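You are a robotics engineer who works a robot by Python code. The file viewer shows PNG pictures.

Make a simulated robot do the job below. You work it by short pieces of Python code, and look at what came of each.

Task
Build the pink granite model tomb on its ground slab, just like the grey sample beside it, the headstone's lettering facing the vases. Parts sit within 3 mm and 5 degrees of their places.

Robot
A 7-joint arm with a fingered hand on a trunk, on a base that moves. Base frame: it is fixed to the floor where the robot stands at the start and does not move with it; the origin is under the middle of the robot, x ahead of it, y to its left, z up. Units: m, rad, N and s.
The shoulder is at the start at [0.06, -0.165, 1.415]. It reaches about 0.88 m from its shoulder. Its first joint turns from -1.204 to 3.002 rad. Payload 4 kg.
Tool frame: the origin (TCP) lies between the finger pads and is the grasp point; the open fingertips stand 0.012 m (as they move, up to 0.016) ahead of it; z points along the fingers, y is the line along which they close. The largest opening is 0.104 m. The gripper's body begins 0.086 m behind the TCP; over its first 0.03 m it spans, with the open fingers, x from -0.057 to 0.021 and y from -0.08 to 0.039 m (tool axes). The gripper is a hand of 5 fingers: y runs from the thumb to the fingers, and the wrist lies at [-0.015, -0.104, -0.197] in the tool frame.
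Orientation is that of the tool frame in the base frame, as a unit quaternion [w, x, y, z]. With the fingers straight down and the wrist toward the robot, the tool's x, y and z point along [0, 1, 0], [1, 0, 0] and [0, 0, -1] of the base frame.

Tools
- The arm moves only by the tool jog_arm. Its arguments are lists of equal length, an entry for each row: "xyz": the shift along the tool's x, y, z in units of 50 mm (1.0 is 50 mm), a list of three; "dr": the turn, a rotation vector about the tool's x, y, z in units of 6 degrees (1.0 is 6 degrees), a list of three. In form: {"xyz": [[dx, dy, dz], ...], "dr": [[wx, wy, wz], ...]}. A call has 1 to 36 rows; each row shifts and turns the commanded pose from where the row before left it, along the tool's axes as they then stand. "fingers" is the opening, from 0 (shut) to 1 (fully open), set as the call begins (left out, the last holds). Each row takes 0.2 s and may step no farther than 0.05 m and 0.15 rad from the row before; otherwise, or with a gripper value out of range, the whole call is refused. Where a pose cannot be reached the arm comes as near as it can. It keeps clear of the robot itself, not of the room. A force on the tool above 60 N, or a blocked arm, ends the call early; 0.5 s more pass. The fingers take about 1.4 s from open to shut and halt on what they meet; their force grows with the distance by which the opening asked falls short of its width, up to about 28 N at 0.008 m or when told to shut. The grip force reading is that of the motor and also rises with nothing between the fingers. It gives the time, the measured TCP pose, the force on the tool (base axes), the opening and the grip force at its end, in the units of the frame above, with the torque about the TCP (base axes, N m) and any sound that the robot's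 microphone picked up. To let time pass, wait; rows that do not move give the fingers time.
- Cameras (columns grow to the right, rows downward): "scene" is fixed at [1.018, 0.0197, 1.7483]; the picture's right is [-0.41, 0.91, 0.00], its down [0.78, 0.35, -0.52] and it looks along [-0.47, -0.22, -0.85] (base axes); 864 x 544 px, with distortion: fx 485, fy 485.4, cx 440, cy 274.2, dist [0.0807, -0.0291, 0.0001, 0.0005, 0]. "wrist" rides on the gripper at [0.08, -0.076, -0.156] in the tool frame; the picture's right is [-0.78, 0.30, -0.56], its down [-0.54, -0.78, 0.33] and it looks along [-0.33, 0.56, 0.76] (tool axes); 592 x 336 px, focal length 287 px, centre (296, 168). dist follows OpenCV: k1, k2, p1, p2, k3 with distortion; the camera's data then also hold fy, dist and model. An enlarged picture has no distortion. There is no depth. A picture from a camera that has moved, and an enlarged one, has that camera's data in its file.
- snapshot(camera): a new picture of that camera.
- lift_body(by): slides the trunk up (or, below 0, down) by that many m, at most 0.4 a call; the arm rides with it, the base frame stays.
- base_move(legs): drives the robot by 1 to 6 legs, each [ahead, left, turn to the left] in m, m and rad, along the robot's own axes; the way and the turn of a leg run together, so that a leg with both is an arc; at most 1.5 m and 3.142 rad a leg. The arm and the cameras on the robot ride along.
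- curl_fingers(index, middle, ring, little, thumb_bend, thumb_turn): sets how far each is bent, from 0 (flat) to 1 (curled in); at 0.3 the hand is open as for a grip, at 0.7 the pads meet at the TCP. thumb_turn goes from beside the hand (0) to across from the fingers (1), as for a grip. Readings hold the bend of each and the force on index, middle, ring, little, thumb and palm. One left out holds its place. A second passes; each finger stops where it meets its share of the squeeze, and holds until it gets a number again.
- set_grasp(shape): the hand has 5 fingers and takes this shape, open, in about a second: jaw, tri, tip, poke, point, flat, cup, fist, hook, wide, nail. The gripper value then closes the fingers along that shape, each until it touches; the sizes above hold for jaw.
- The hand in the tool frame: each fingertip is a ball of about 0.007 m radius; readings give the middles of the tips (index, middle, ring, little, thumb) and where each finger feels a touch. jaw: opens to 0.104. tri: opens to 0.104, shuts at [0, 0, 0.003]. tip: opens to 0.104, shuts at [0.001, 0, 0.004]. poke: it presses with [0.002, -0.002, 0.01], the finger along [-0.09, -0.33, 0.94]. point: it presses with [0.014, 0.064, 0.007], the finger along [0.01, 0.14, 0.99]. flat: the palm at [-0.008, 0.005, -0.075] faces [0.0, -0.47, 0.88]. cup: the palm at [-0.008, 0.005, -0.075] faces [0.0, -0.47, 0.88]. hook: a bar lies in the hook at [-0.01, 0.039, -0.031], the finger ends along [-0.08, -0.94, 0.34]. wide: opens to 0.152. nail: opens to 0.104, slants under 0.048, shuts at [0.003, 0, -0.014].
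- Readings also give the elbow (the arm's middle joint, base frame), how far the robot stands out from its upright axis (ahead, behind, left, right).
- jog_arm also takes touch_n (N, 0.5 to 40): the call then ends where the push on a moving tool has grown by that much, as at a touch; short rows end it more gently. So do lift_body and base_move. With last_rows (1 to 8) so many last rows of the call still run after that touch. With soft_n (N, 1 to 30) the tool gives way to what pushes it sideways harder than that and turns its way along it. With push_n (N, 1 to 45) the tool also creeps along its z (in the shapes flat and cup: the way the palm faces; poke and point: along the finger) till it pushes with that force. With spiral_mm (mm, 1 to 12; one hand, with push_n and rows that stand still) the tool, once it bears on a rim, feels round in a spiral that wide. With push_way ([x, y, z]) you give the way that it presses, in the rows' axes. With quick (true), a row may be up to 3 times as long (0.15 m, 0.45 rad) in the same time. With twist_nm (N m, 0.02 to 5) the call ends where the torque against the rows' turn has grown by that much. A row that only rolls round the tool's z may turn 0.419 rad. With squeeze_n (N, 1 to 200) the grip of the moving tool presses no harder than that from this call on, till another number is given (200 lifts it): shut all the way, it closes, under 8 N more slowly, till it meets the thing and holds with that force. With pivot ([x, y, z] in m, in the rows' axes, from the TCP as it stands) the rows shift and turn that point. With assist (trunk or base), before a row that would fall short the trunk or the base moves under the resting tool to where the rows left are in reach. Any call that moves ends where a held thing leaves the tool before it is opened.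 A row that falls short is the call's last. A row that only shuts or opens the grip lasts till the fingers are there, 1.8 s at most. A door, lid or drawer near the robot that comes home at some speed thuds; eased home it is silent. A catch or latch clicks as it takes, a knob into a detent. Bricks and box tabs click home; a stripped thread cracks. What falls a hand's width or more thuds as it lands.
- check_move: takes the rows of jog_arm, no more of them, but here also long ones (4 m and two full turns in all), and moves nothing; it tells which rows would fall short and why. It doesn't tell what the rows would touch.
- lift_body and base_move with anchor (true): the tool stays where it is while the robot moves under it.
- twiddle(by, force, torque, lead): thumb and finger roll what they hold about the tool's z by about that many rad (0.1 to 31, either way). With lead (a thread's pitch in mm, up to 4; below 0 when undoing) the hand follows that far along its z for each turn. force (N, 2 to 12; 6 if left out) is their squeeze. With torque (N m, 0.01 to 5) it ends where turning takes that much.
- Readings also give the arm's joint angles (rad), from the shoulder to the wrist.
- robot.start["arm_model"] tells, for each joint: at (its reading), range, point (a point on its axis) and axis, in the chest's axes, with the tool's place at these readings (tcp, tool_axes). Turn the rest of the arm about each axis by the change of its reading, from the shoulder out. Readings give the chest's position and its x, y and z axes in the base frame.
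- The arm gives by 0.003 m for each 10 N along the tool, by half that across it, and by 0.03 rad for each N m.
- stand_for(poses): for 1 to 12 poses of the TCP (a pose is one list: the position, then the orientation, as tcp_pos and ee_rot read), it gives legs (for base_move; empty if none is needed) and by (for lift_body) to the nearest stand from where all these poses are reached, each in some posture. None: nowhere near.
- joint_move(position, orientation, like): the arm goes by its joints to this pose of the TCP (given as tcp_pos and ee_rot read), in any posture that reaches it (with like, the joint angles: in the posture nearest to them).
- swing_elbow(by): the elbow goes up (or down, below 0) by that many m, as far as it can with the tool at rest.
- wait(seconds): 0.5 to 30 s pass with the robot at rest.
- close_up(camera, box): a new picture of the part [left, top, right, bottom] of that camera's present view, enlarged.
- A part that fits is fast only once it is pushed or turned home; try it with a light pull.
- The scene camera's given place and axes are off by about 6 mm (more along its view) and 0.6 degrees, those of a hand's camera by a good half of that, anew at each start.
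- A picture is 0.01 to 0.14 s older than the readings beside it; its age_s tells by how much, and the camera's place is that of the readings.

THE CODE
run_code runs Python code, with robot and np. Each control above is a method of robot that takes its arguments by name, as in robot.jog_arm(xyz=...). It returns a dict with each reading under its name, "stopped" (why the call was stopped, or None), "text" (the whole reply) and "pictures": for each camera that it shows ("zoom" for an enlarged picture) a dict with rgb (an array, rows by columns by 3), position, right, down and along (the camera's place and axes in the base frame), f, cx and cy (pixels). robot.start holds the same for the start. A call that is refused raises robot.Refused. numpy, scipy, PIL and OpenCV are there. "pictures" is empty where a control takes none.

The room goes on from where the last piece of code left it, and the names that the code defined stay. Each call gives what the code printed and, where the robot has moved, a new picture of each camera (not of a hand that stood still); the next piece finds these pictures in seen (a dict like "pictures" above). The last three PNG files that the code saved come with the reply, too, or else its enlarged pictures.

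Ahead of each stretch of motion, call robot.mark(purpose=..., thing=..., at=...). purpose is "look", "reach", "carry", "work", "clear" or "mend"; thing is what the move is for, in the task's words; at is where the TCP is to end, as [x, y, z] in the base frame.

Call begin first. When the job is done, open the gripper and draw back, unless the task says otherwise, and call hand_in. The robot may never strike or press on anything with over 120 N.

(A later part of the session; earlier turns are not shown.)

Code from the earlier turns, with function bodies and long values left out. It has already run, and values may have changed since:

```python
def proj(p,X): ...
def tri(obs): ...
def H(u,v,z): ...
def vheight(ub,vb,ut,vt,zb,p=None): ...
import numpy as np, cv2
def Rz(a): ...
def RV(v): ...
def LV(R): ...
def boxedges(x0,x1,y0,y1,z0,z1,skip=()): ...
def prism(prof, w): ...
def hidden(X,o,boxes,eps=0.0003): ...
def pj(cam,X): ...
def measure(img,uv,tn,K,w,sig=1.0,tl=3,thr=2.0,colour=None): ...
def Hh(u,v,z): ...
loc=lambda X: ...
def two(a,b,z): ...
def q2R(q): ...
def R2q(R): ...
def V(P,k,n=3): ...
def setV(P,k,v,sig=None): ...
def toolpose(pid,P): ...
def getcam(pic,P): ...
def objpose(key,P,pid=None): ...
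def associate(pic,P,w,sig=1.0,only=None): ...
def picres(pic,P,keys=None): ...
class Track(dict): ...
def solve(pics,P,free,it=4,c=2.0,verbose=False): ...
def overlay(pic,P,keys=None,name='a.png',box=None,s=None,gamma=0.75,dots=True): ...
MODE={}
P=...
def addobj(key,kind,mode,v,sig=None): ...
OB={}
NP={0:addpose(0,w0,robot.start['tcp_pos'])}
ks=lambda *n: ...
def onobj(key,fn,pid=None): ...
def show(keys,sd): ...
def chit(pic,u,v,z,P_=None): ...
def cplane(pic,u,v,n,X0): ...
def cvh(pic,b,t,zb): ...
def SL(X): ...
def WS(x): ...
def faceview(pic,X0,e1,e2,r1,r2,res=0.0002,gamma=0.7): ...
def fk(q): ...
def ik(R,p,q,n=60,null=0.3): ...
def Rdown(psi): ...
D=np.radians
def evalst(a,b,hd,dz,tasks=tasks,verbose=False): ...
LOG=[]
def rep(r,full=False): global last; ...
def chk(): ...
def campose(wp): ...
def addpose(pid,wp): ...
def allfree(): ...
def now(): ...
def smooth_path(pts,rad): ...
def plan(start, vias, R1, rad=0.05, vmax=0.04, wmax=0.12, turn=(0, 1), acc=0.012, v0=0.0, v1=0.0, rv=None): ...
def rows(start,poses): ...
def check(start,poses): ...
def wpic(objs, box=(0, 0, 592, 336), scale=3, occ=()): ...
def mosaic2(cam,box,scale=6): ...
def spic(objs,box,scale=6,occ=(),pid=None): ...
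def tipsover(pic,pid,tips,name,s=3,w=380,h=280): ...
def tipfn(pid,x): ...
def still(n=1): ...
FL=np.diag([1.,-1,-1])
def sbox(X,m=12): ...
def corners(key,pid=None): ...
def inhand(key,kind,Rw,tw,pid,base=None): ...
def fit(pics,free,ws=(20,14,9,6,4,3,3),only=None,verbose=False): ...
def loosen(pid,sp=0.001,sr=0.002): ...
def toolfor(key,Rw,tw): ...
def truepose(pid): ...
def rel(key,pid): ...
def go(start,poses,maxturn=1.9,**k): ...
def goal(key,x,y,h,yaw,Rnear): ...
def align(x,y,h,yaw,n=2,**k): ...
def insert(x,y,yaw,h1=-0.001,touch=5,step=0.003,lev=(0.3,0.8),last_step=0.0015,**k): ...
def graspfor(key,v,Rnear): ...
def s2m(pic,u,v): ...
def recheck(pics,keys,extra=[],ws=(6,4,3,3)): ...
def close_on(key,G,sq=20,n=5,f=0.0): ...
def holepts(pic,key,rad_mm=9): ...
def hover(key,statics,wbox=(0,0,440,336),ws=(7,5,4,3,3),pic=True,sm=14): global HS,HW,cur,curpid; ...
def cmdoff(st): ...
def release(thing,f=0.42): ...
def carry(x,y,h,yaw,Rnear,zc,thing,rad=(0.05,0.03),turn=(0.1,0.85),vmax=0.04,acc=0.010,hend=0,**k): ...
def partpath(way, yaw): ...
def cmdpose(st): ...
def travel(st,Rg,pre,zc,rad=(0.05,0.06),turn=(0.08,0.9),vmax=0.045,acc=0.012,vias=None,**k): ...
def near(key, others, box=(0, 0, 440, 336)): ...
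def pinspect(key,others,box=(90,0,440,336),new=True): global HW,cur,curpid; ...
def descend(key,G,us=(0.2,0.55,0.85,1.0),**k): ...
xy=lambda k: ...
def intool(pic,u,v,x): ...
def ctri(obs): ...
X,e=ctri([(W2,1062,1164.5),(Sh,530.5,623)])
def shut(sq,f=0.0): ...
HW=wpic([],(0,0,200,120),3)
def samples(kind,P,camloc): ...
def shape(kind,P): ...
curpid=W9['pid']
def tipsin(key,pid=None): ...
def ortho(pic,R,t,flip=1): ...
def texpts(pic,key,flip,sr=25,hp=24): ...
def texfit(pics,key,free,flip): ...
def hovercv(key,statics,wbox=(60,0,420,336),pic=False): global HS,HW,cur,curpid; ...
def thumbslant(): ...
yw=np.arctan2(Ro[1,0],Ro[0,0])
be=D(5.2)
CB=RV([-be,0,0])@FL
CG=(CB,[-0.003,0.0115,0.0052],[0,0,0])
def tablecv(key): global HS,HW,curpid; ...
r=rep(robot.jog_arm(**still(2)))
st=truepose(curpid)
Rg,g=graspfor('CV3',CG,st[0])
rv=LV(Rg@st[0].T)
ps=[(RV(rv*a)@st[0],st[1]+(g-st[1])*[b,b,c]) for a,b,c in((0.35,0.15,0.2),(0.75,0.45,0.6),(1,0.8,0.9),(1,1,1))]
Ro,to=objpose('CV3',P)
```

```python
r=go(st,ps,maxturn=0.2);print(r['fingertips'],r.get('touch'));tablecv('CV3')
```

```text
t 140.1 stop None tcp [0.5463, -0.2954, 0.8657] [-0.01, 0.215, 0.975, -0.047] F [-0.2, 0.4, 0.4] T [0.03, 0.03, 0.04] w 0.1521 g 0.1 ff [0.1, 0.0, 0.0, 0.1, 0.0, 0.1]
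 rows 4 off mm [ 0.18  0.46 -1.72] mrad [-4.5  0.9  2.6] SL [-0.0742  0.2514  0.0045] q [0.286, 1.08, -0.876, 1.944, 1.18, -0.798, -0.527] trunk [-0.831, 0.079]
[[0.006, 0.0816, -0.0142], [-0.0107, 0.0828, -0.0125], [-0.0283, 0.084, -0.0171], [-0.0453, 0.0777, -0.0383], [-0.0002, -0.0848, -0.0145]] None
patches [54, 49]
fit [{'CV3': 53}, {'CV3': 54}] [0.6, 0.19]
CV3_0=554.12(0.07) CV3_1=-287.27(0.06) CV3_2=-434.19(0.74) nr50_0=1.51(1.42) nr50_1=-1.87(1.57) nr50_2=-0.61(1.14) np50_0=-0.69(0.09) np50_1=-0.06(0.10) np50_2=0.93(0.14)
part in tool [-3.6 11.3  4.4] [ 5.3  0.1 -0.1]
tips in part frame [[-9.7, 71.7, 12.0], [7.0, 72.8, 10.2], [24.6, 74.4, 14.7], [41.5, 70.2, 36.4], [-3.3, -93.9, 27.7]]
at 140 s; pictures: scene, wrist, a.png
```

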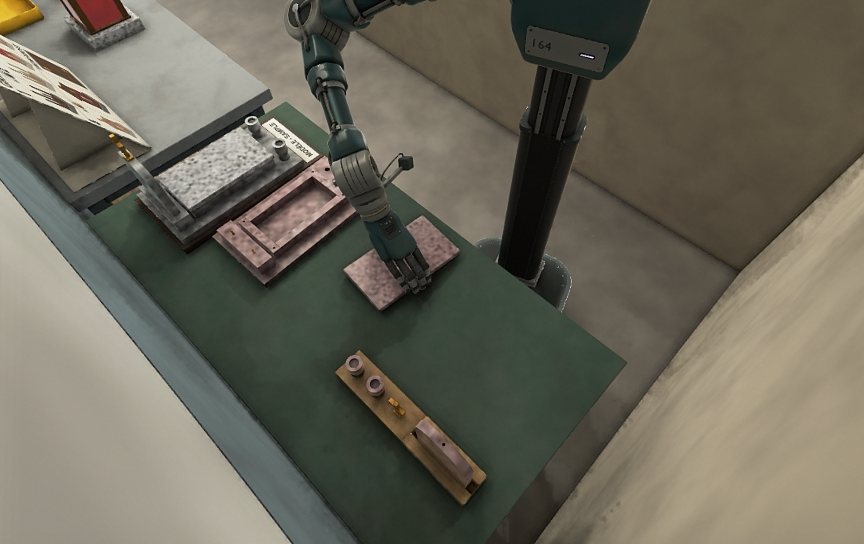

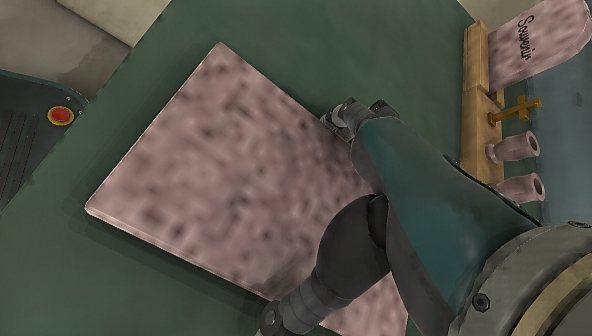

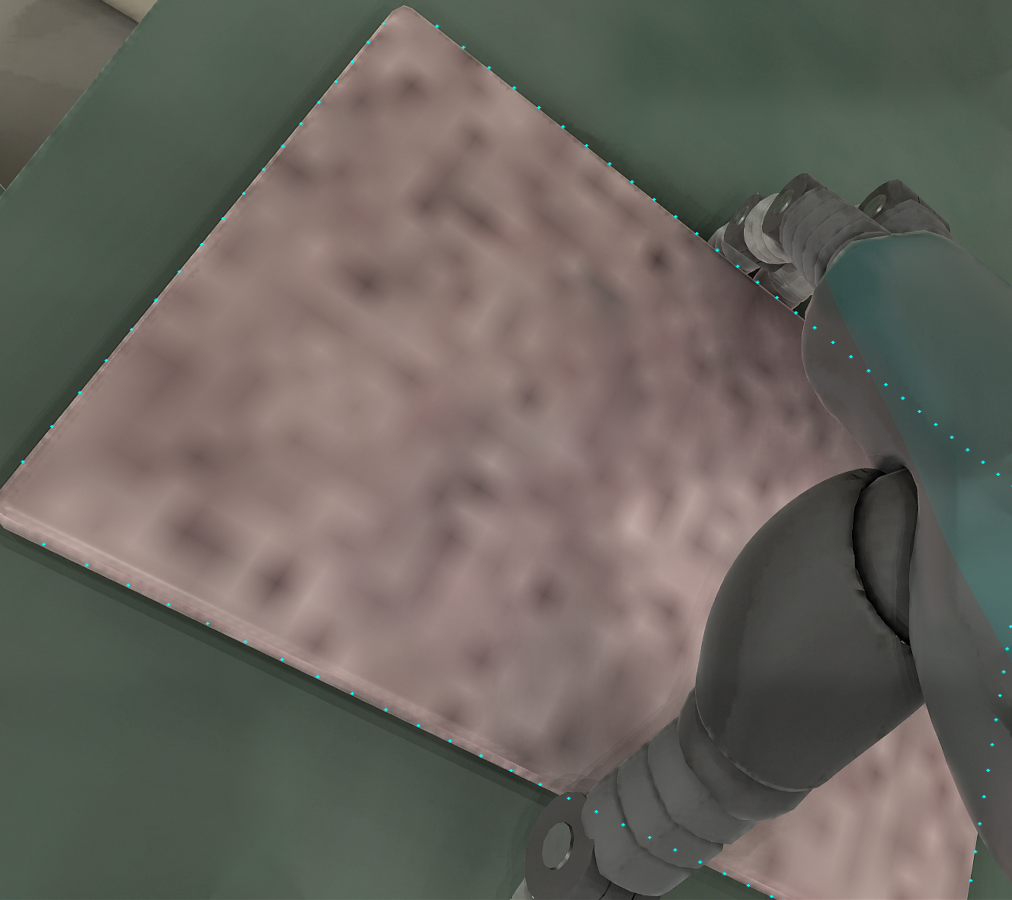

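```python
st=truepose(curpid)
r=go(st,[(st[0],st[1]+[0,0,0.0008])]*6,fingers=0.84,squeeze_n=200);print(r['fingertips'],r['bend'],r.get('touch'),r.get('mean force'))
addobj('hCV','cover',('hand',CB@Rz(np.pi)),[-0.0035,0.009,0.006,0,0,-0.01])
hovercv('hCV',[]);thumbslant()
```

```text
t 142.0 stop None tcp [0.5481, -0.2932, 0.8697] [-0.01, 0.215, 0.975, -0.047] F [1.8, 3.4, 3.2] T [-0.05, 0.05, 0.01] w 0.1392 g 28.0 ff [15.4, 5.5, 3.2, 0.0, 18.9, 0.1]
 rows 6 off mm [1.35 1.74 2.  ] mrad [-0.8  2.8  0.2] SL [-0.0741  0.2532  0.0082] q [0.291, 1.08, -0.876, 1.946, 1.182, -0.803, -0.525] trunk [-0.831, 0.079]
[[0.0057, 0.0749, -0.0083], [-0.0109, 0.0764, -0.008], [-0.0269, 0.0758, -0.0115], [-0.0439, 0.0703, -0.0279], [0.0002, -0.0645, -0.0019]] [0.2, 0.21, 0.19, 0.14, 0.0, 1.0] [[0.0067, 0.0706, -0.0173], [-0.0107, 0.071, -0.008], [-0.0279, 0.0702, -0.0116], None, [-0.0001, -0.0581, -0.007]] [1.75, 3.37, 2.82]
patches [54, 48]
fit [{'hCV#30': 53}, {'hCV#30': 56}] [0.57, 0.24]
hCV#30_0=-3.26(0.06) hCV#30_1=8.23(0.10) hCV#30_2=7.04(0.13) hCV#30_3=-0.34(2.13) hCV#30_4=3.04(1.63) hCV#30_5=-2.60(0.99) nr51_0=0.59(1.69) nr51_1=-1.95(1.75) nr51_2=0.22(1.31) np51_0=-0.36(0.29) np51_1=-0.12(0.20) np51_2=-0.77(0.52)
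 part on slab mm [-70.2  260.   -16.13] yaw -7.21 roll -0.18 pitch 0.09 deg
tips in part frame [[-9.2, 67.8, 9.2], [7.4, 69.3, 8.8], [23.4, 69.0, 12.4], [40.4, 65.1, 29.3], [-3.3, -71.6, 15.5]]
touch in part frame [[-10.2, 64.3, 18.6], [7.2, 63.9, 9.3], [24.4, 63.5, 13.0], None, [-3.1, -64.8, 20.0]]
at 142 s; pictures: scene, wrist, a.png, b.png
```

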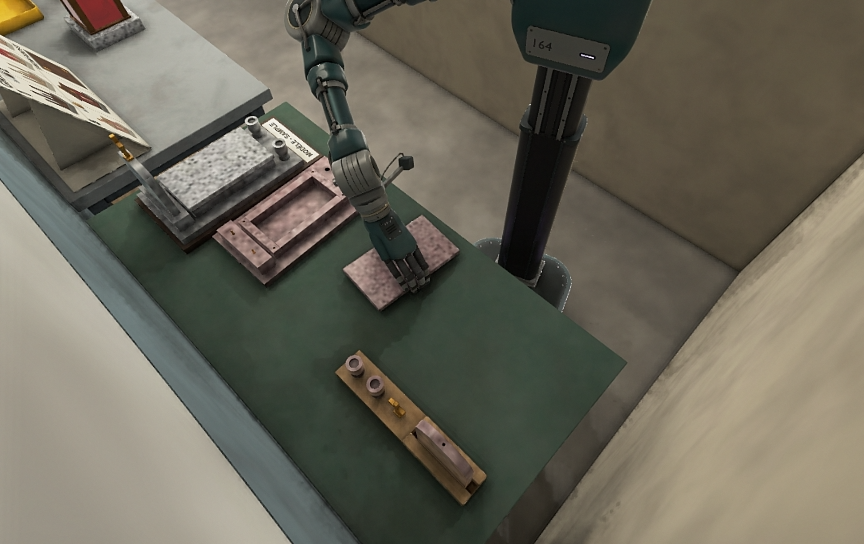

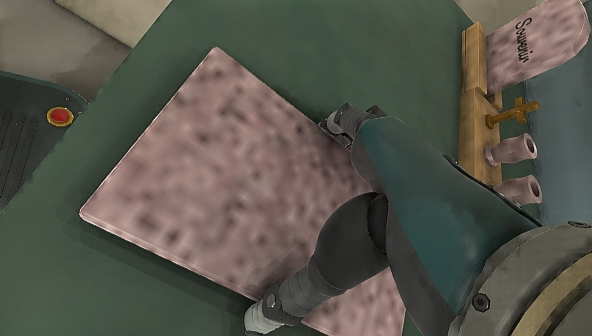

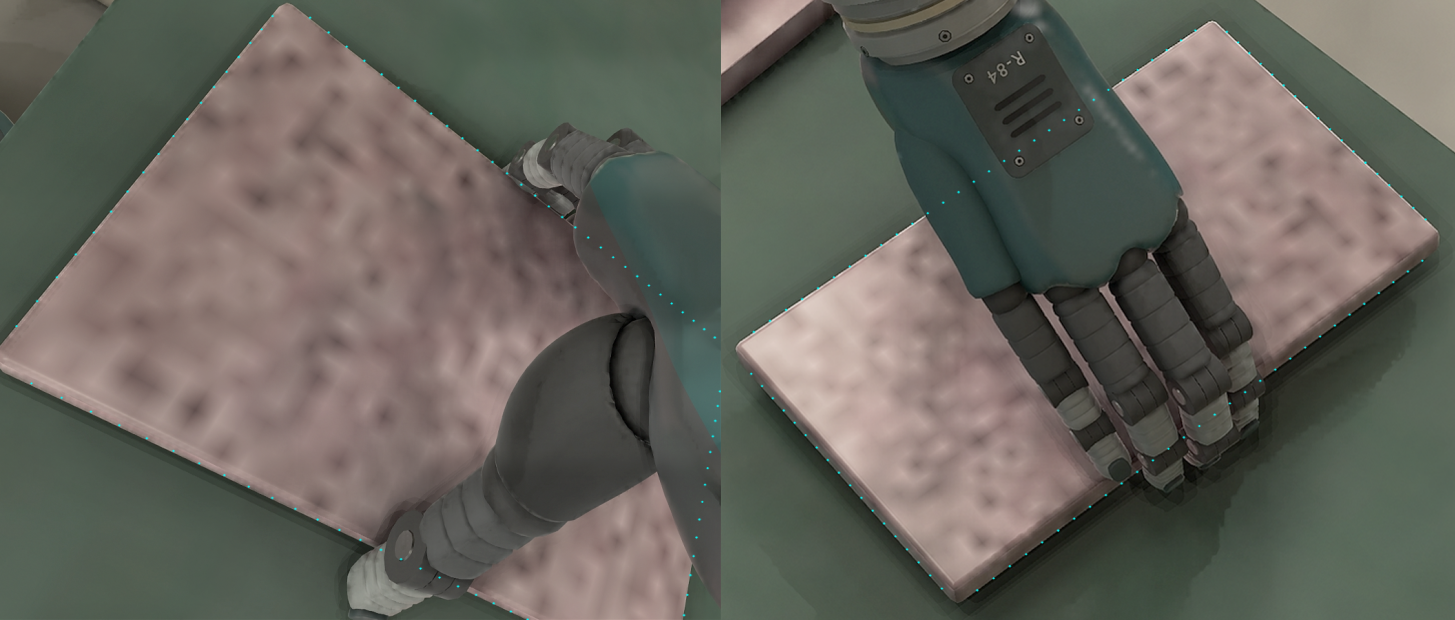

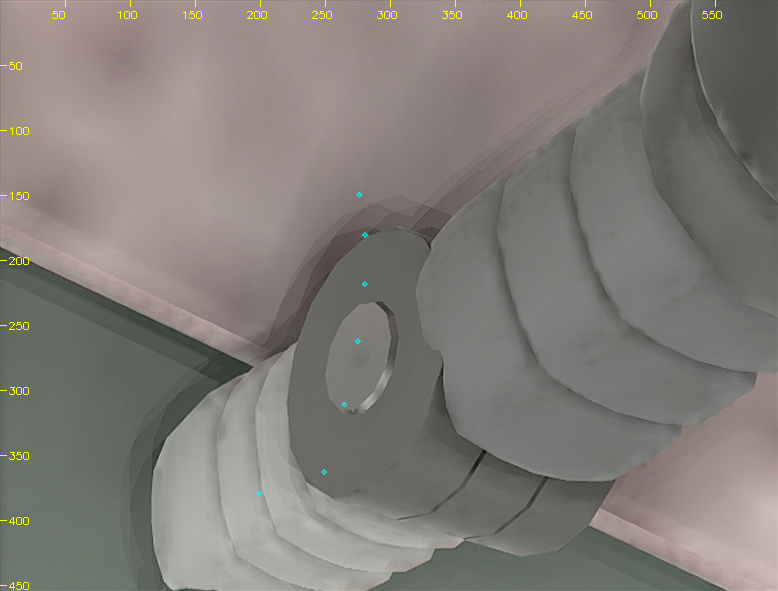

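```python
import inspect
st=truepose(curpid);v0=V(P,cur+'_',6).copy()
robot.mark(purpose='carry',thing='cover slab',at=WS([0,0,P['sH']+0.02]).tolist())
ps=[(st[0],st[1]+[0,0,z]) for z in (0.0015,0.003,0.005,0.007,0.0095,0.012,0.014)]
r=go(st,ps,maxturn=0.2)
print(r['fingertips'],r['touch'],r['bend'])
hovercv(cur,[]);print('change in hand',((V(P,cur+'_',6)-v0)*1000).round(1))
```

```text
t 143.9 stop None tcp [0.5481, -0.2942, 0.8843] [-0.009, 0.215, 0.975, -0.053] F [0.9, 6.5, 4.6] T [-0.47, 0.24, -0.05] w 0.1237 g 8.1 ff [4.9, 1.7, 0.0, 0.0, 7.1, 0.1]
 rows 7 off mm [ 0.8  -0.64  2.35] mrad [-10.8   3.1  -1.3] SL [-0.0734  0.2526  0.0238] q [0.307, 1.098, -0.864, 1.984, 1.176, -0.838, -0.489] trunk [-0.831, 0.079]
[[0.0068, 0.066, -0.0034], [-0.0105, 0.0681, -0.0033], [-0.0262, 0.0692, -0.0062], [-0.043, 0.0641, -0.0246], [-0.0001, -0.0501, 0.003]] [[0.0058, 0.0621, -0.0021], [-0.01, 0.0622, -0.0022], None, None, [0.0014, -0.0536, 0.0106]] [0.27, 0.26, 0.24, 0.21, 0.34, 0.98]
patches [0, 47]
fit [{'hCV#31': 34}, {'hCV#31': 55}] [0.27, 0.23]
hCV#31_0=-2.78(0.09) hCV#31_1=3.69(0.13) hCV#31_2=18.74(0.51) hCV#31_3=97.60(2.96) hCV#31_4=0.78(2.84) hCV#31_5=-0.65(1.31) nr52_0=0.20(1.99) nr52_1=-0.21(1.99) nr52_2=-0.00(1.47) np52_0=-0.36(0.31) np52_1=-0.17(0.24) np52_2=-0.39(0.62)
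 part on slab mm [-70.69 253.65 -11.4 ] yaw -7.17 roll 4.81 pitch -0.14 deg
tips in part frame [[-9.6, 65.3, 10.1], [7.7, 67.4, 9.6], [23.4, 69.0, 12.2], [40.1, 67.5, 31.3], [-2.7, -49.9, 25.5]]
touch in part frame [[-8.6, 61.3, 9.5], [7.2, 61.4, 9.6], None, None, [-4.2, -54.8, 18.7]]
change in hand [ 0.5 -4.5 11.7 97.9 -2.3  1.9]
at 144 s; pictures: scene, wrist, a.png
```

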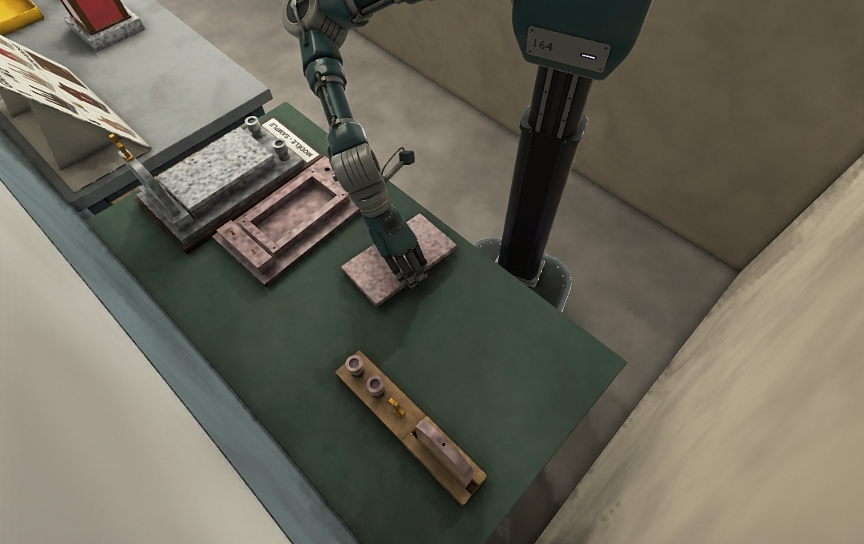

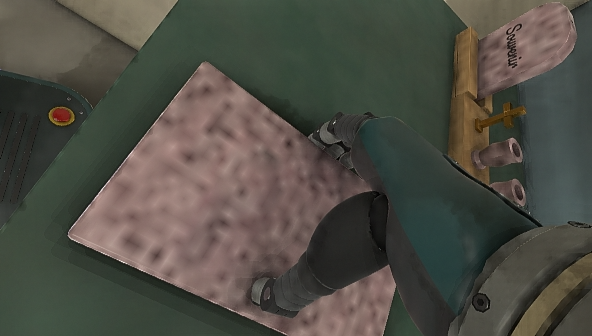

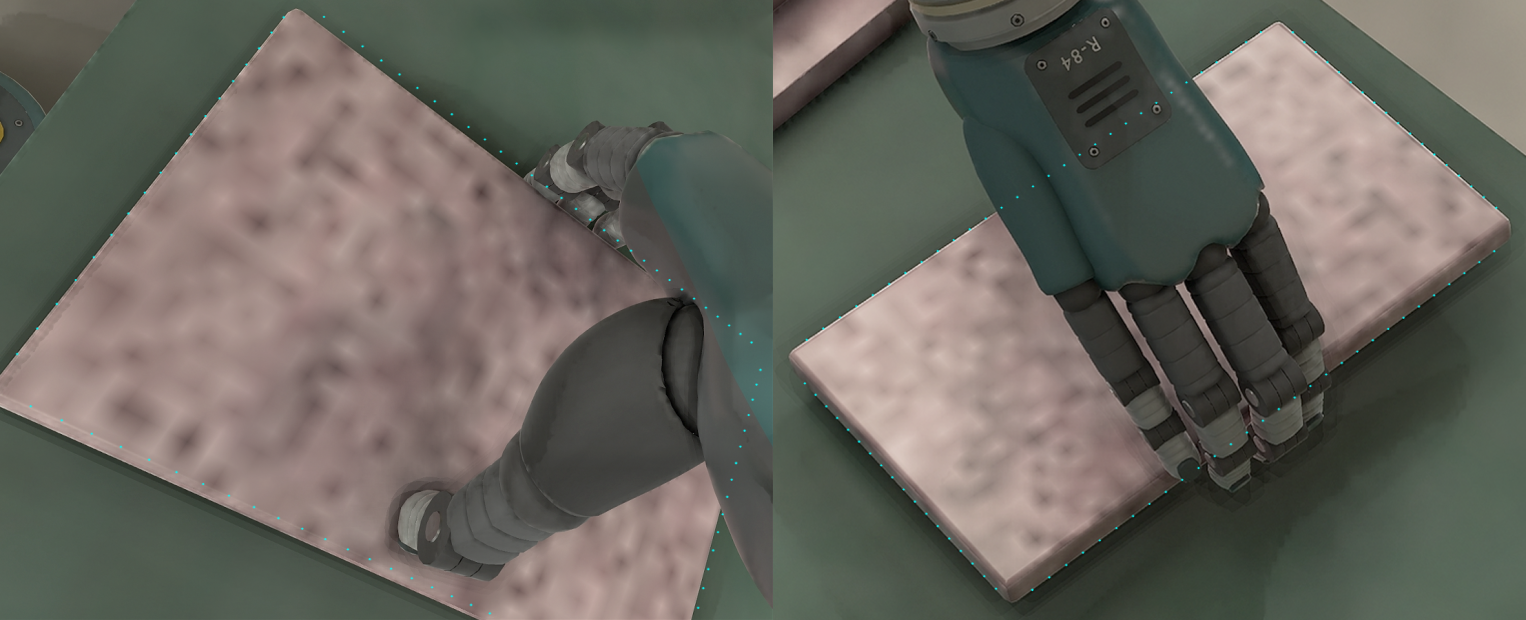

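```python
for l in LOG:
    if l['time_s']>118:
        ft=np.array(l['fingertips'])*1000
        print(l['time_s'],l.get('shape'),'w',l['gripper_width'],'g',l['grip_force'],'b',l['bend'],'ff',l['finger forces'],'F',l['contact_force'],'z',l['tcp_pos'][2])
        print('     ',ft.round(1).tolist(), [None if x is None else (np.array(x)*1000).round(1).tolist() for x in l['touch']] if l.get('touch') else '')
```

```text
121.9 tri w 0.049 g 0.0 b [0.51, 0.51, 0.95, 0.96, 0.51, 1.0] ff [0.1, 0.1, 0.1, 0.0, 0.1, 0.1] F [-0.4, 0.1, -0.3] z 0.9135
      [[8.0, 31.0, 3.5], [-9.3, 32.2, 3.4], [-25.0, -7.4, -55.4], [-36.1, -8.0, -61.5], [0.3, -32.9, 3.5]] 
122.8 wide w 0.1499 g 0.0 b [0.16, 0.17, 0.17, 0.14, 0.0, 1.0] ff [0.1, 0.0, 0.1, 0.1, 0.0, 0.0] F [-0.1, 0.8, 0.3] z 0.9122
      [[6.8, 80.2, -12.3], [-11.2, 82.1, -12.1], [-27.7, 79.5, -14.6], [-47.9, 68.9, -28.7], [-1.2, -82.5, -13.5]] 
124.3 wide w 0.1521 g 0.1 b [0.14, 0.16, 0.13, 0.0, 0.0, 1.0] ff [0.1, 0.0, 0.0, 0.0, 0.0, 0.0] F [0.2, -0.2, -0.1] z 0.8745
      [[6.1, 83.2, -14.7], [-11.6, 83.0, -12.8], [-28.0, 84.6, -17.7], [-46.1, 78.2, -38.3], [0.2, -84.1, -15.3]] 
125.2 wide w 0.1441 g 0.0 b [0.21, 0.21, 0.19, 0.08, 0.03, 1.0] ff [6.2, 1.5, 0.5, 0.1, 5.1, 0.1] F [0.7, 2.8, 1.9] z 0.8724
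      [[6.2, 73.8, -8.9], [-10.2, 74.8, -8.5], [-28.2, 75.6, -10.5], [-44.1, 71.4, -30.2], [0.5, -66.7, -4.1]] [[5.8, 69.8, -13.5], [-11.1, 68.6, -8.0], [-27.7, 69.1, -12.1], None, [-0.4, -59.0, -4.4]]
127.1 fingers w 0.1409 g 0.5 b [0.08, 0.07, 0.07, 0.05, 0.1, 1.0] ff [0.0, 0.1, 0.1, 0.0, 0.9, 0.0] F [0.1, 1.2, 0.7] z 0.8702
      [[10.2, 89.1, -16.6], [-10.9, 95.8, -10.8], [-31.3, 90.3, -16.6], [-51.1, 73.9, -31.9], [0.5, -67.3, -3.7]] [None, None, None, None, [0.6, -57.0, -4.9]]
128.0 fingers w 0.141 g 0.3 b [0.07, 0.07, 0.07, 0.05, 0.13, 1.0] ff [0.7, 0.1, 0.0, 0.0, 0.0, 0.1] F [1.0, -0.2, 0.6] z 0.8701
      [[10.2, 88.6, -16.8], [-10.9, 95.8, -10.8], [-31.3, 90.3, -16.6], [-51.1, 73.9, -31.9], [-0.4, -65.8, -4.0]] [[9.6, 79.2, -20.4], None, None, None, None]
129.3 fingers w 0.141 g 0.2 b [0.02, 0.07, 0.07, 0.05, 0.29, 1.0] ff [0.3, 0.1, 0.1, 0.0, 0.1, 0.1] F [0.0, 1.4, 0.2] z 0.87
      [[10.7, 92.9, -19.7], [-10.9, 95.8, -10.8], [-31.3, 90.3, -16.6], [-51.1, 73.9, -31.9], [-21.6, -58.9, -3.0]] 
130.4 wide w 0.152 g 0.1 b [0.14, 0.16, 0.12, 0.0, 0.0, 1.0] ff [0.0, 0.0, 0.0, 0.0, 0.0, 0.0] F [-0.7, -0.4, -1.3] z 0.87
      [[6.4, 83.1, -15.6], [-11.3, 84.2, -13.9], [-25.9, 84.3, -17.6], [-45.2, 76.2, -36.6], [-0.1, -84.0, -14.3]] 
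131.6 fingers w 0.1279 g 7.8 b [0.12, 0.15, 0.12, 0.0, 0.04, 1.0] ff [3.4, 1.3, 0.0, 0.0, 11.4, 0.0] F [-1.7, -6.0, 5.0] z 0.8715
      [[7.5, 83.9, -16.3], [-10.4, 83.9, -14.5], [-25.9, 84.3, -17.6], [-45.3, 77.7, -38.3], [3.2, -56.9, 1.0]] [[6.8, 78.4, -20.1], [-10.4, 78.8, -13.3], None, None, [2.9, -49.2, -2.5]]
132.3 fingers w 0.1275 g 7.5 b [0.13, 0.15, 0.12, 0.0, 0.08, 1.0] ff [4.2, 1.1, 0.0, 0.1, 10.2, 0.0] F [0.6, -3.4, 3.6] z 0.8707
      [[7.5, 83.9, -16.3], [-10.9, 84.0, -13.4], [-25.9, 84.3, -17.6], [-45.3, 77.7, -38.3], [6.8, -58.0, 0.6]] [[6.8, 78.8, -20.2], [-11.4, 78.3, -12.8], None, None, [5.7, -49.2, -3.4]]
133.5 fingers w 0.1345 g 1.2 b [0.15, 0.16, 0.12, 0.0, 0.24, 1.0] ff [2.3, 0.1, 0.0, 0.1, 0.1, 0.1] F [1.0, 1.3, 0.3] z 0.8696
      [[4.8, 81.6, -14.7], [-11.3, 82.4, -12.4], [-25.9, 84.3, -17.6], [-45.3, 77.7, -38.3], [-0.4, -67.5, -2.2]] [[6.4, 74.6, -19.8], None, None, None, None]
134.7 fingers w 0.1255 g 19.2 b [0.18, 0.2, 0.2, 0.0, 0.0, 1.0] ff [7.4, 4.8, 9.7, 0.1, 16.1, 0.0] F [2.3, 4.2, 5.3] z 0.8713
      [[7.3, 77.7, -10.7], [-12.4, 77.3, -5.8], [-29.8, 75.2, -10.2], [-45.3, 77.7, -38.3], [2.0, -62.1, -0.9]] [[8.0, 71.9, -17.7], [-11.0, 71.6, -6.3], [-28.9, 71.5, -9.4], None, [2.1, -56.3, -2.4]]
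135.2 fingers w 0.126 g 18.3 b [0.18, 0.2, 0.2, 0.0, 0.0, 1.0] ff [6.7, 5.1, 10.1, 0.0, 16.2, 0.0] F [2.7, 4.0, 4.9] z 0.8713
      [[7.3, 77.7, -10.7], [-12.4, 77.3, -5.8], [-29.8, 75.2, -10.2], [-45.3, 77.7, -38.3], [3.0, -62.4, -1.1]] [[7.8, 72.3, -16.8], [-11.1, 72.9, -5.5], [-29.7, 70.4, -11.6], None, [2.0, -56.7, -1.8]]
137.1 fingers w 0.1074 g 5.8 b [0.28, 0.28, 0.3, 0.0, 0.04, 0.9] ff [2.3, 1.1, 2.5, 0.0, 5.8, 0.0] F [2.8, 3.8, 3.6] z 0.881
      [[7.8, 66.1, -3.4], [-11.5, 63.7, -1.8], [-28.8, 59.9, -3.8], [-45.3, 77.7, -38.3], [19.0, -56.2, 1.0]] [[7.9, 61.6, -2.4], [-10.2, 57.4, -0.6], [-28.5, 54.4, -3.3], None, [16.8, -58.4, 7.7]]
137.8 wide w 0.1252 g 0.1 b [0.26, 0.27, 0.29, 0.0, 0.16, 0.9] ff [0.0, 0.0, 0.1, 0.0, 2.6, 0.1] F [0.0, 1.1, 2.6] z 0.8805
      [[8.9, 67.9, -5.3], [-10.8, 66.3, -2.7], [-29.1, 62.0, -2.5], [-45.3, 77.7, -38.3], [15.6, -58.4, -0.1]] [None, None, None, None, [13.9, -61.6, 8.0]]
138.8 wide w 0.1521 g 0.0 b [0.15, 0.16, 0.12, 0.0, 0.0, 1.0] ff [0.0, 0.0, 0.1, 0.1, 0.0, 0.0] F [-0.2, 0.5, -0.2] z 0.879
      [[6.0, 81.6, -14.2], [-10.7, 82.8, -12.5], [-28.3, 84.0, -17.1], [-45.3, 77.7, -38.3], [-0.2, -84.8, -14.5]] 
140.1 wide w 0.1521 g 0.1 b [0.15, 0.16, 0.12, 0.0, 0.0, 1.0] ff [0.1, 0.0, 0.0, 0.1, 0.0, 0.1] F [-0.2, 0.4, 0.4] z 0.8657
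      [[6.0, 81.6, -14.2], [-10.7, 82.8, -12.5], [-28.3, 84.0, -17.1], [-45.3, 77.7, -38.3], [-0.2, -84.8, -14.5]] 
142.0 wide w 0.1392 g 28.0 b [0.2, 0.21, 0.19, 0.14, 0.0, 1.0] ff [15.4, 5.5, 3.2, 0.0, 18.9, 0.1] F [1.8, 3.4, 3.2] z 0.8697
      [[5.7, 74.9, -8.3], [-10.9, 76.4, -8.0], [-26.9, 75.8, -11.5], [-43.9, 70.3, -27.9], [0.2, -64.5, -1.9]] [[6.7, 70.6, -17.3], [-10.7, 71.0, -8.0], [-27.9, 70.2, -11.6], None, [-0.1, -58.1, -7.0]]
143.9 wide w 0.1237 g 8.1 b [0.27, 0.26, 0.24, 0.21, 0.34, 0.98] ff [4.9, 1.7, 0.0, 0.0, 7.1, 0.1] F [0.9, 6.5, 4.6] z 0.8843
      [[6.8, 66.0, -3.4], [-10.5, 68.1, -3.3], [-26.2, 69.2, -6.2], [-43.0, 64.1, -24.6], [-0.1, -50.1, 3.0]] [[5.8, 62.1, -2.1], [-10.0, 62.2, -2.2], None, None, [1.4, -53.6, 10.6]]
at 144 s; pictures: none, as the robot has not moved
```

```python
for l in LOG:
    if l['time_s']<=118 and l['grip_force']>3:
        print(l['time_s'],l.get('shape'),'w',l['gripper_width'],'g',l['grip_force'],'b',l['bend'],'ff',l['finger forces'],'F',l.get('mean force',l['contact_force']),'z',l['tcp_pos'][2], (np.array(l['fingertips'])[[0,4],1:]*1000).round(1).tolist())
print(robot.start.keys());print(robot.start['arm_model'].keys() if isinstance(robot.start['arm_model'],dict) else type(robot.start['arm_model']))
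```

```text
10.7 jaw w 0.0125 g 20.1 b [0.66, 0.66, 0.67, 0.7, 0.64, 1.0] ff [11.6, 5.3, 2.7, 0.0, 19.8, 0.1] F [0.02, 0.03, 0.08] z 0.8798 [[12.5, 3.8], [-14.4, 2.0]]
15.6 jaw w 0.0125 g 15.3 b [0.65, 0.66, 0.67, 0.7, 0.64, 1.0] ff [7.7, 3.6, 1.9, 0.1, 13.1, 0.1] F [0.2, 0.1, -2.6] z 0.9486 [[13.0, 3.6], [-15.0, 3.1]]
21.0 jaw w 0.0129 g 16.4 b [0.65, 0.66, 0.66, 0.7, 0.64, 1.0] ff [8.2, 3.8, 2.3, 0.1, 13.9, 0.0] F [-0.8, -0.1, -1.1] z 0.9244 [[13.0, 3.6], [-14.5, 1.5]]
21.9 jaw w 0.0117 g 12.2 b [0.65, 0.66, 0.67, 0.7, 0.64, 1.0] ff [7.2, 3.6, 1.4, 0.1, 12.3, 0.0] F [-0.1, 0.3, -2.3] z 0.9207 [[13.5, 4.6], [-14.4, 3.7]]
22.7 jaw w 0.0107 g 20.1 b [0.65, 0.66, 0.66, 0.7, 0.64, 1.0] ff [10.9, 5.3, 2.0, 0.0, 18.2, 0.0] F [0.3, 0.7, -2.6] z 0.9209 [[11.4, 4.1], [-14.4, 3.7]]
25.4 jaw w 0.0105 g 19.8 b [0.65, 0.66, 0.67, 0.7, 0.64, 1.0] ff [11.2, 5.3, 1.7, 0.0, 19.0, 0.0] F [2.4, -2.2, 1.4] z 0.8964 [[11.4, 4.1], [-14.4, 3.7]]
36.5 jaw w 0.014 g 18.2 b [0.66, 0.67, 0.69, 0.7, 0.61, 1.0] ff [0.0, 0.4, 0.9, 0.0, 1.9, 0.1] F [0.31, 0.11, 0.18] z 0.8795 [[12.2, 4.1], [-20.1, 3.5]]
37.2 jaw w 0.0103 g 20.0 b [0.67, 0.68, 0.69, 0.7, 0.63, 1.0] ff [11.2, 5.4, 3.2, 0.1, 19.6, 0.0] F [-0.15, -0.22, 0.07] z 0.8791 [[10.6, 4.0], [-16.5, 2.6]]
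42.4 jaw w 0.009 g 19.9 b [0.67, 0.68, 0.69, 0.7, 0.63, 1.0] ff [10.6, 5.6, 3.1, 0.0, 19.2, 0.1] F [0.2, -0.1, -1.3] z 0.9309 [[10.6, 4.0], [-16.5, 2.8]]
43.5 jaw w 0.0091 g 20.2 b [0.67, 0.68, 0.69, 0.7, 0.63, 1.0] ff [10.9, 5.8, 3.0, 0.0, 19.5, 0.1] F [-1.0, 1.0, -2.8] z 0.9199 [[10.6, 4.0], [-16.5, 2.8]]
45.9 jaw w 0.0091 g 20.2 b [0.68, 0.68, 0.69, 0.7, 0.62, 1.0] ff [12.9, 4.7, 2.0, 0.0, 20.3, 0.0] F [1.7, -0.8, 2.3] z 0.8967 [[10.8, 3.7], [-17.1, 2.9]]
60.2 tri w 0.013 g 18.4 b [0.64, 0.65, 0.99, 1.0, 0.65, 1.0] ff [8.3, 8.7, 0.0, 0.1, 17.0, 0.1] F [0.11, -0.14, 0.09] z 0.8771 [[14.5, 4.5], [-13.3, 3.3]]
64.5 tri w 0.0125 g 17.6 b [0.65, 0.65, 1.0, 1.0, 0.65, 1.0] ff [7.8, 8.3, 0.1, 0.0, 16.1, 0.0] F [-1.0, -0.5, -0.7] z 0.9208 [[14.5, 4.5], [-13.3, 3.3]]
65.5 tri w 0.0125 g 17.5 b [0.65, 0.65, 1.0, 1.0, 0.65, 1.0] ff [7.8, 8.3, 0.0, 0.0, 16.1, 0.1] F [0.2, -0.1, -0.5] z 0.9091 [[14.5, 4.5], [-13.3, 3.3]]
67.6 tri w 0.0126 g 17.6 b [0.65, 0.65, 1.0, 1.0, 0.65, 1.0] ff [7.8, 9.4, 0.0, 0.0, 17.1, 0.0] F [0.2, -1.0, 1.1] z 0.9006 [[14.5, 4.5], [-13.3, 3.3]]
68.7 tri w 0.0125 g 18.1 b [0.65, 0.65, 1.0, 1.0, 0.65, 1.0] ff [7.8, 9.0, 0.1, 0.1, 16.5, 0.0] F [-0.3, -1.3, -0.5] z 0.9043 [[14.5, 4.5], [-13.3, 3.3]]
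70.4 tri w 0.0134 g 17.8 b [0.65, 0.65, 1.0, 1.0, 0.65, 1.0] ff [8.8, 8.6, 0.0, 0.0, 15.7, 0.0] F [0.9, -1.7, 2.5] z 0.8935 [[14.3, 4.3], [-14.1, 2.9]]
80.9 tri w 0.0123 g 17.6 b [0.66, 0.67, 0.98, 0.99, 0.63, 1.0] ff [8.6, 8.6, 0.0, 0.0, 17.0, 0.0] F [0.1, 0.17, 0.52] z 0.8772 [[11.8, 4.2], [-15.0, 2.2]]
86.8 tri w 0.0119 g 18.3 b [0.67, 0.67, 1.0, 1.0, 0.63, 1.0] ff [8.0, 8.5, 0.1, 0.0, 16.5, 0.1] F [-0.8, -0.2, -1.2] z 0.9207 [[10.2, 4.7], [-15.6, 2.1]]
87.9 tri w 0.0119 g 18.1 b [0.67, 0.67, 1.0, 1.0, 0.63, 1.0] ff [8.0, 8.3, 0.2, 0.0, 16.8, 0.0] F [-0.6, -0.9, -1.2] z 0.905 [[10.2, 4.7], [-15.6, 2.5]]
88.4 tri w 0.0119 g 17.4 b [0.67, 0.67, 1.0, 1.0, 0.63, 1.0] ff [8.2, 8.5, 0.1, 0.0, 16.7, 0.0] F [0.0, -0.7, -1.4] z 0.9044 [[10.2, 4.7], [-16.0, 2.7]]
90.2 tri w 0.012 g 18.0 b [0.67, 0.67, 1.0, 1.0, 0.63, 1.0] ff [8.6, 9.2, 0.0, 0.0, 16.7, 0.0] F [1.0, -1.9, 1.5] z 0.8943 [[10.2, 4.7], [-16.0, 2.7]]
103.9 tri w 0.0382 g 22.9 b [0.55, 0.57, 0.95, 0.96, 0.55, 1.0] ff [0.0, 1.0, 0.0, 0.0, 0.0, 0.0] F [0.35, -0.11, 0.3] z 0.888 [[25.1, 3.4], [-26.9, 2.4]]
104.8 tri w 0.0297 g 25.3 b [0.58, 0.58, 1.0, 1.0, 0.58, 1.0] ff [10.4, 12.5, 0.1, 0.1, 22.6, 0.0] F [0.12, 0.13, 0.16] z 0.8878 [[23.1, 4.6], [-21.5, 2.0]]
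109.7 tri w 0.029 g 25.1 b [0.58, 0.58, 1.0, 1.0, 0.58, 1.0] ff [10.8, 12.0, 0.1, 0.1, 22.8, 0.0] F [0.8, -0.1, -3.7] z 0.9517 [[23.1, 4.6], [-21.5, 2.0]]
110.4 tri w 0.029 g 25.0 b [0.58, 0.58, 1.0, 1.0, 0.58, 1.0] ff [10.8, 12.1, 0.0, 0.0, 22.9, 0.0] F [-0.9, 0.3, -4.2] z 0.9481 [[23.1, 4.6], [-21.5, 2.0]]
112.9 tri w 0.029 g 24.8 b [0.58, 0.58, 1.0, 1.0, 0.58, 1.0] ff [11.3, 12.7, 0.1, 0.0, 25.4, 0.0] F [0.6, 0.1, -2.8] z 0.9097 [[23.1, 4.6], [-21.5, 2.0]]
114.0 tri w 0.033 g 3.5 b [0.57, 0.57, 1.0, 1.0, 0.57, 1.0] ff [2.2, 2.9, 0.0, 0.1, 19.7, 0.1] F [0.91, -0.37, -1.78] z 0.91 [[23.1, 3.9], [-23.0, 3.2]]
dict_keys(['stopped', 'text', 'time_s', 'tcp_pos', 'ee_rot', 'contact_force', 'torque', 'gripper_width', 'grip_force', 'shape', 'bend', 'finger forces', 'fingertips', 'joint angles', 'elbow', 'trunk travel left (down, up)', 'robot x, y, heading', 'stands out', 'chest position', 'chest axes', 'pictures', 'arm_model'])
dict_keys(['at', 'range', 'point', 'axis', 'slides', 'tcp', 'tool_axes'])
at 144 s; pictures: none, as the robot has not moved
```

```python
st=truepose(curpid)
robot.mark(purpose='mend',thing='cover slab',at=(st[1]-[0,0,0.004]).tolist())
r=rep(robot.jog_arm(xyz=[[0,0,0]]*4,dr=[[x/6,0,0] for x in (1.3,1.4,1.1,0.7)],pivot=[0.0014,-0.0536,0.0106]))
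print(r['fingertips'],r['touch'],r['bend'])
print(MODE['CV3'],OB['CV3'],V(P,'CV3_',3))
X=WS([-0.0707,0.2545,0]);addobj('CV4','cover',('table',),[X[0],X[1],P['CV3_2']],[0.01,0.01,0.05]);OB['CV4']=['CV4_0','CV4_1','CV4_2']
tablecv('CV4');print(SL(objpose('CV4',P)[1]),np.degrees(P['CV4_2']-P['slab_2']))
thumbslant()
```

```text
t 144.8 stop stopped in row 3: the held thing left the tool; the commanded pose is now the measured one tcp [0.5476, -0.2967, 0.8807] [-0.008, 0.216, 0.975, -0.058] F [-0.2, 0.6, -0.6] T [-0.06, 0.02, 0.01] w 0.1285 g 0.1 ff [0.0, 0.0, 0.0, 0.1, 0.0, 0.1]
Traceback (most recent call last):
  File "code98", line 4, in <module>
    print(r['fingertips'],r['touch'],r['bend'])
                          ~^^^^^^^^^
KeyError: 'touch'
at 145 s; pictures: scene, wrist
```

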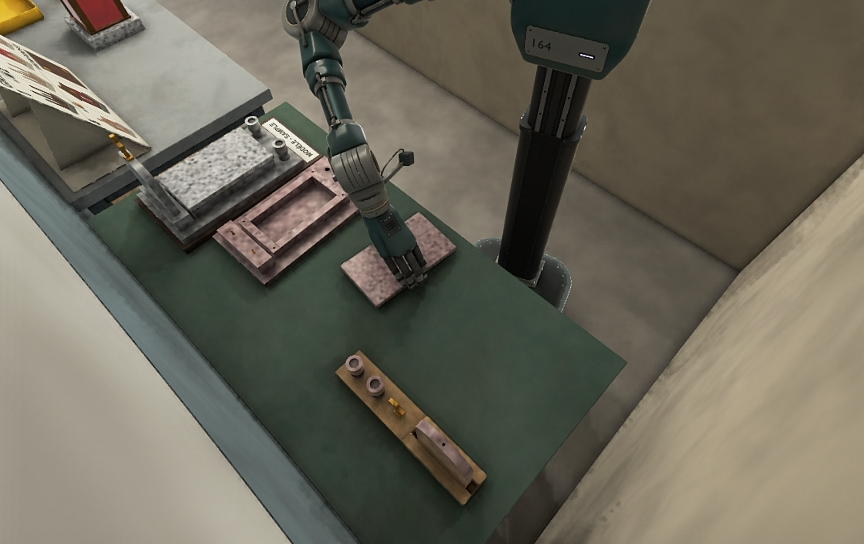

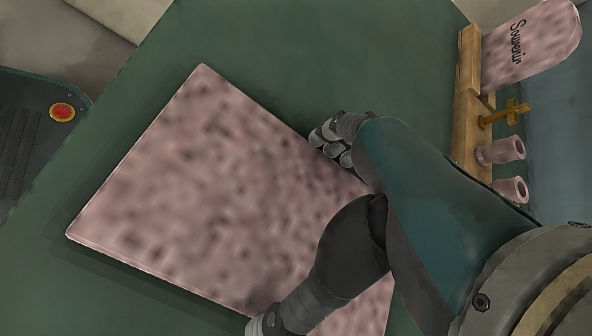

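```python
print(last['text'])
print(MODE['CV3'],OB['CV3'],V(P,'CV3_',3))
X=WS([-0.0707,0.2545,0]);addobj('CV4','cover',('table',),[X[0],X[1],P['CV3_2']],[0.01,0.01,0.05]);OB['CV4']=['CV4_0','CV4_1','CV4_2']
tablecv('CV4');print(SL(objpose('CV4',P)[1]),np.degrees(P['CV4_2']-P['slab_2']))
thumbslant()
```

```text
time_s: 144.8
tcp_pos: [0.5476, -0.2967, 0.8807]
ee_rot: [-0.008, 0.216, 0.975, -0.058]
contact_force: [-0.2, 0.6, -0.6]
torque: [-0.06, 0.02, 0.01]
gripper_width: 0.1285
grip_force: 0.1
shape: wide
bend: [0.23, 0.23, 0.22, 0.18, 0.0, 1.0]
finger forces: [0.0, 0.0, 0.0, 0.1, 0.0, 0.1]
fingertips: [[0.0067, 0.0708, -0.0045], [-0.0106, 0.0724, -0.0032], [-0.0274, 0.0714, -0.0068], [-0.0411, 0.0657, -0.0263], [-0.0009, -0.0713, -0.005]]
joint angles: [0.311, 1.091, -0.867, 1.983, 1.159, -0.848, -0.478]
elbow: [0.2943, -0.5737, 1.1766]
joints allow a turn about the tool's z of: [2.793, -3.142]
trunk travel left (down, up): [-0.831, 0.079]
robot x, y, heading: [0.1691, -0.1134, -0.003]
stands out: [0.456, 0.24, 0.24, 0.542]
chest position: [0.1711, -0.1176, 1.3369]
chest axes: [[1.0, -0.003, -0.0012], [0.003, 1.0, 0.0034], [0.0012, -0.0034, 1.0]]
stopped in row 3: the held thing left the tool; the commanded pose is now the measured one
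('table',) ['CV3_0', 'CV3_1', 'CV3_2'] [ 0.5541 -0.2873 -0.4342]
patches [58, 46]
fit [{'CV4': 62}, {'CV4': 56}] [0.62, 0.15]
CV4_0=549.19(0.07) CV4_1=-297.65(0.06) CV4_2=-429.44(0.74) nr53_0=0.75(1.43) nr53_1=-2.28(1.46) nr53_2=-1.15(1.13) np53_0=-0.37(0.10) np53_1=-0.14(0.10) np53_2=0.38(0.14)
part in tool [-1.7  1.3 20.8] [6.4 0.5 0.4]
tips in part frame [[-8.1, 72.0, 17.2], [9.2, 73.3, 15.9], [26.0, 72.6, 19.8], [39.5, 69.0, 39.9], [-1.5, -69.2, 33.7]]
[-0.0715  0.25    0.    ] -6.902322644034804
at 145 s; pictures: a.png, b.png
```

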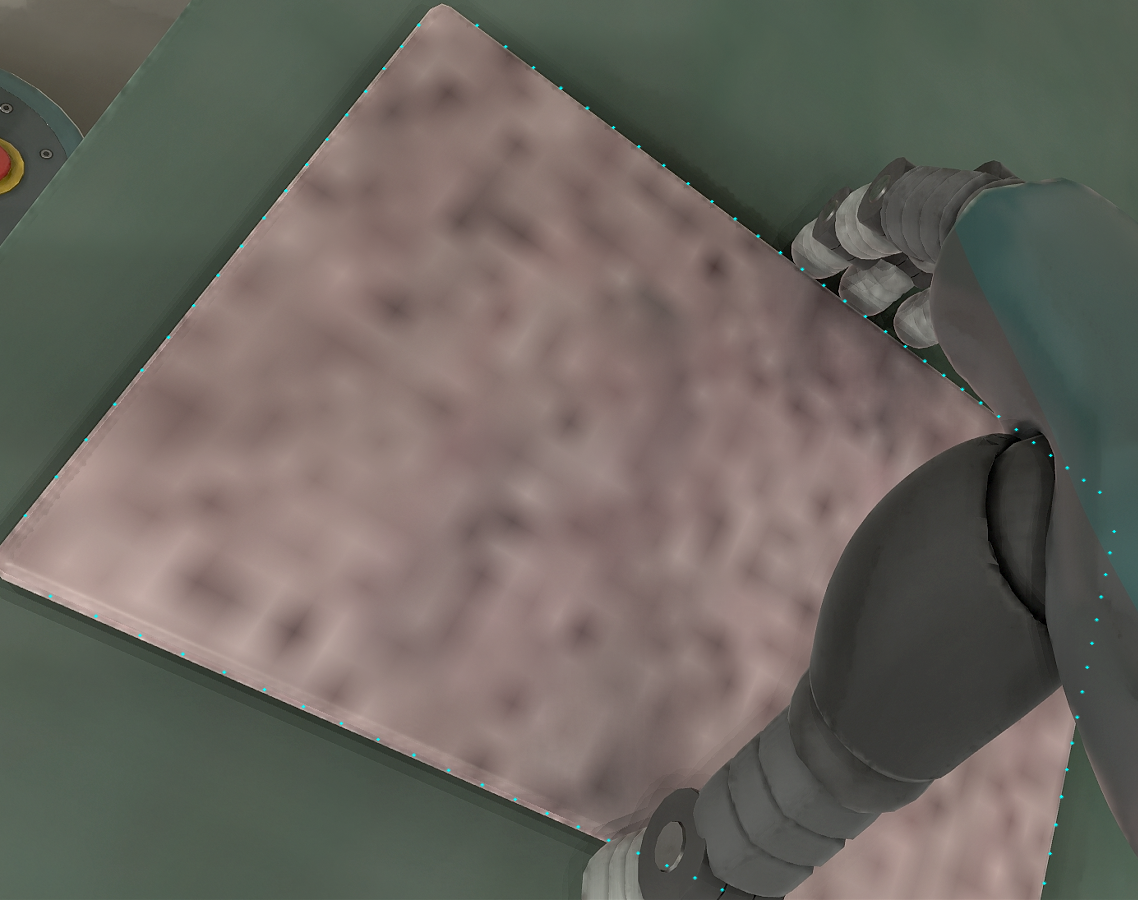

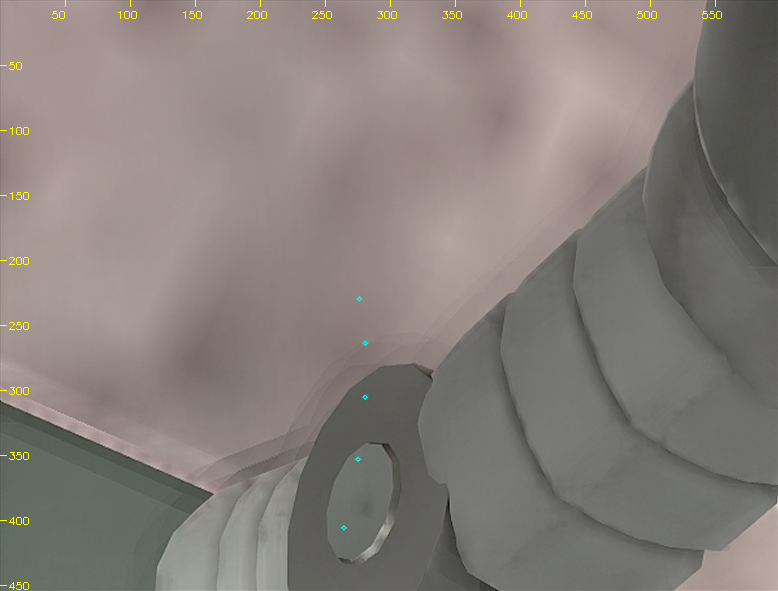

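```python
print(MODE[cur])
BASEC=MODE[cur][1]
loaded=np.array([[5.7,74.9,-8.3],[-10.9,76.4,-8.0],[-26.9,75.8,-11.5],[-43.9,70.3,-27.9],[0.2,-64.5,-1.9]])/1000
opened=np.array([[6.0,81.6,-14.2],[-10.7,82.8,-12.5],[-28.3,84.0,-17.1],[-45.3,77.7,-38.3],[-0.2,-84.8,-14.5]])/1000
free128=np.array(last['fingertips'])
Ro,to=objpose('CV4',P)
def showG(G):
    R,t=graspfor('CV4',G,truepose(curpid)[0])
    for nm,T in(('open',opened),('free128',free128),('loaded',loaded)): print(nm,(((T@R.T+t-to)@Ro)*1000).round(1).tolist())
    print('turn',np.degrees(LV(R@truepose(curpid)[0].T)).round(1),'shift',((t-truepose(curpid)[1])*1000).round(1))
for ry in (3,-3):
    G=(BASEC,[-0.0015,0.0065,0.0064],[D(-0.3),D(ry),D(-0.6)]);showG(G)
```

```text
('hand', array([[-1.    , -0.    ,  0.    ],
       [-0.    ,  0.9959, -0.0906],
       [ 0.    , -0.0906, -0.9959]]))
open [[-9.0, 76.5, 13.7], [7.7, 77.7, 12.8], [25.1, 79.5, 18.2], [41.0, 75.2, 40.7], [-1.9, -89.2, 28.5]]
free128 [[-9.1, 64.9, 4.9], [8.2, 66.6, 4.4], [24.8, 66.1, 8.9], [37.5, 62.2, 29.5], [-0.8, -76.5, 18.0]]
loaded [[-8.4, 69.3, 8.4], [8.2, 71.0, 8.8], [24.0, 70.8, 13.2], [40.1, 66.9, 30.9], [-1.7, -70.0, 14.2]]
turn [ 0.4 -2.8  1. ] shift [ -2.9  -6.4 -13.9]
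open [[-7.6, 76.5, 14.5], [9.0, 77.7, 11.8], [26.8, 79.5, 15.4], [45.0, 75.2, 36.1], [1.1, -89.2, 28.6]]
free128 [[-8.6, 64.9, 5.8], [8.6, 66.6, 3.5], [25.6, 66.1, 6.3], [40.3, 62.2, 25.4], [1.2, -76.5, 18.0]]
loaded [[-7.5, 69.3, 9.2], [9.1, 71.0, 7.9], [25.2, 70.8, 10.6], [43.1, 67.0, 26.5], [-0.2, -70.0, 14.4]]
turn [2.9 2.6 0.9] shift [ -2.2  -6.7 -13.8]
at 145 s; pictures: none, as the robot has not moved
```

```python
B0=np.diag([-1.,1,-1])
for rx in (0.3,-0.3):
    G=(B0,[-0.0012,0.0062,0.0064],[D(rx),D(-2.5),D(-0.6)]);showG(G)
```

```text
open [[-7.1, 75.4, 20.5], [9.5, 76.8, 18.1], [27.3, 78.2, 21.9], [45.2, 72.2, 42.4], [0.9, -90.9, 21.4]]
free128 [[-8.1, 64.6, 10.9], [9.1, 66.3, 8.8], [26.1, 65.5, 11.7], [40.7, 60.1, 30.6], [1.0, -77.4, 11.8]]
loaded [[-7.0, 68.7, 14.6], [9.6, 70.4, 13.6], [25.7, 70.0, 16.4], [43.5, 64.7, 32.1], [-0.3, -70.7, 8.7]]
turn [6.8 0.2 0.8] shift [ -2.1  -7.  -14.3]
open [[-7.1, 75.2, 21.3], [9.5, 76.6, 18.9], [27.3, 78.0, 22.7], [45.3, 71.7, 43.1], [0.9, -91.1, 20.4]]
free128 [[-8.1, 64.5, 11.6], [9.1, 66.2, 9.5], [26.1, 65.4, 12.4], [40.7, 59.8, 31.3], [1.0, -77.6, 11.0]]
loaded [[-7.0, 68.5, 15.4], [9.6, 70.2, 14.3], [25.7, 69.8, 17.1], [43.5, 64.4, 32.8], [-0.3, -70.8, 8.0]]
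turn [ 7.4 -0.   0.8] shift [ -2.1  -7.1 -14.3]
at 145 s; pictures: none, as the robot has not moved
```

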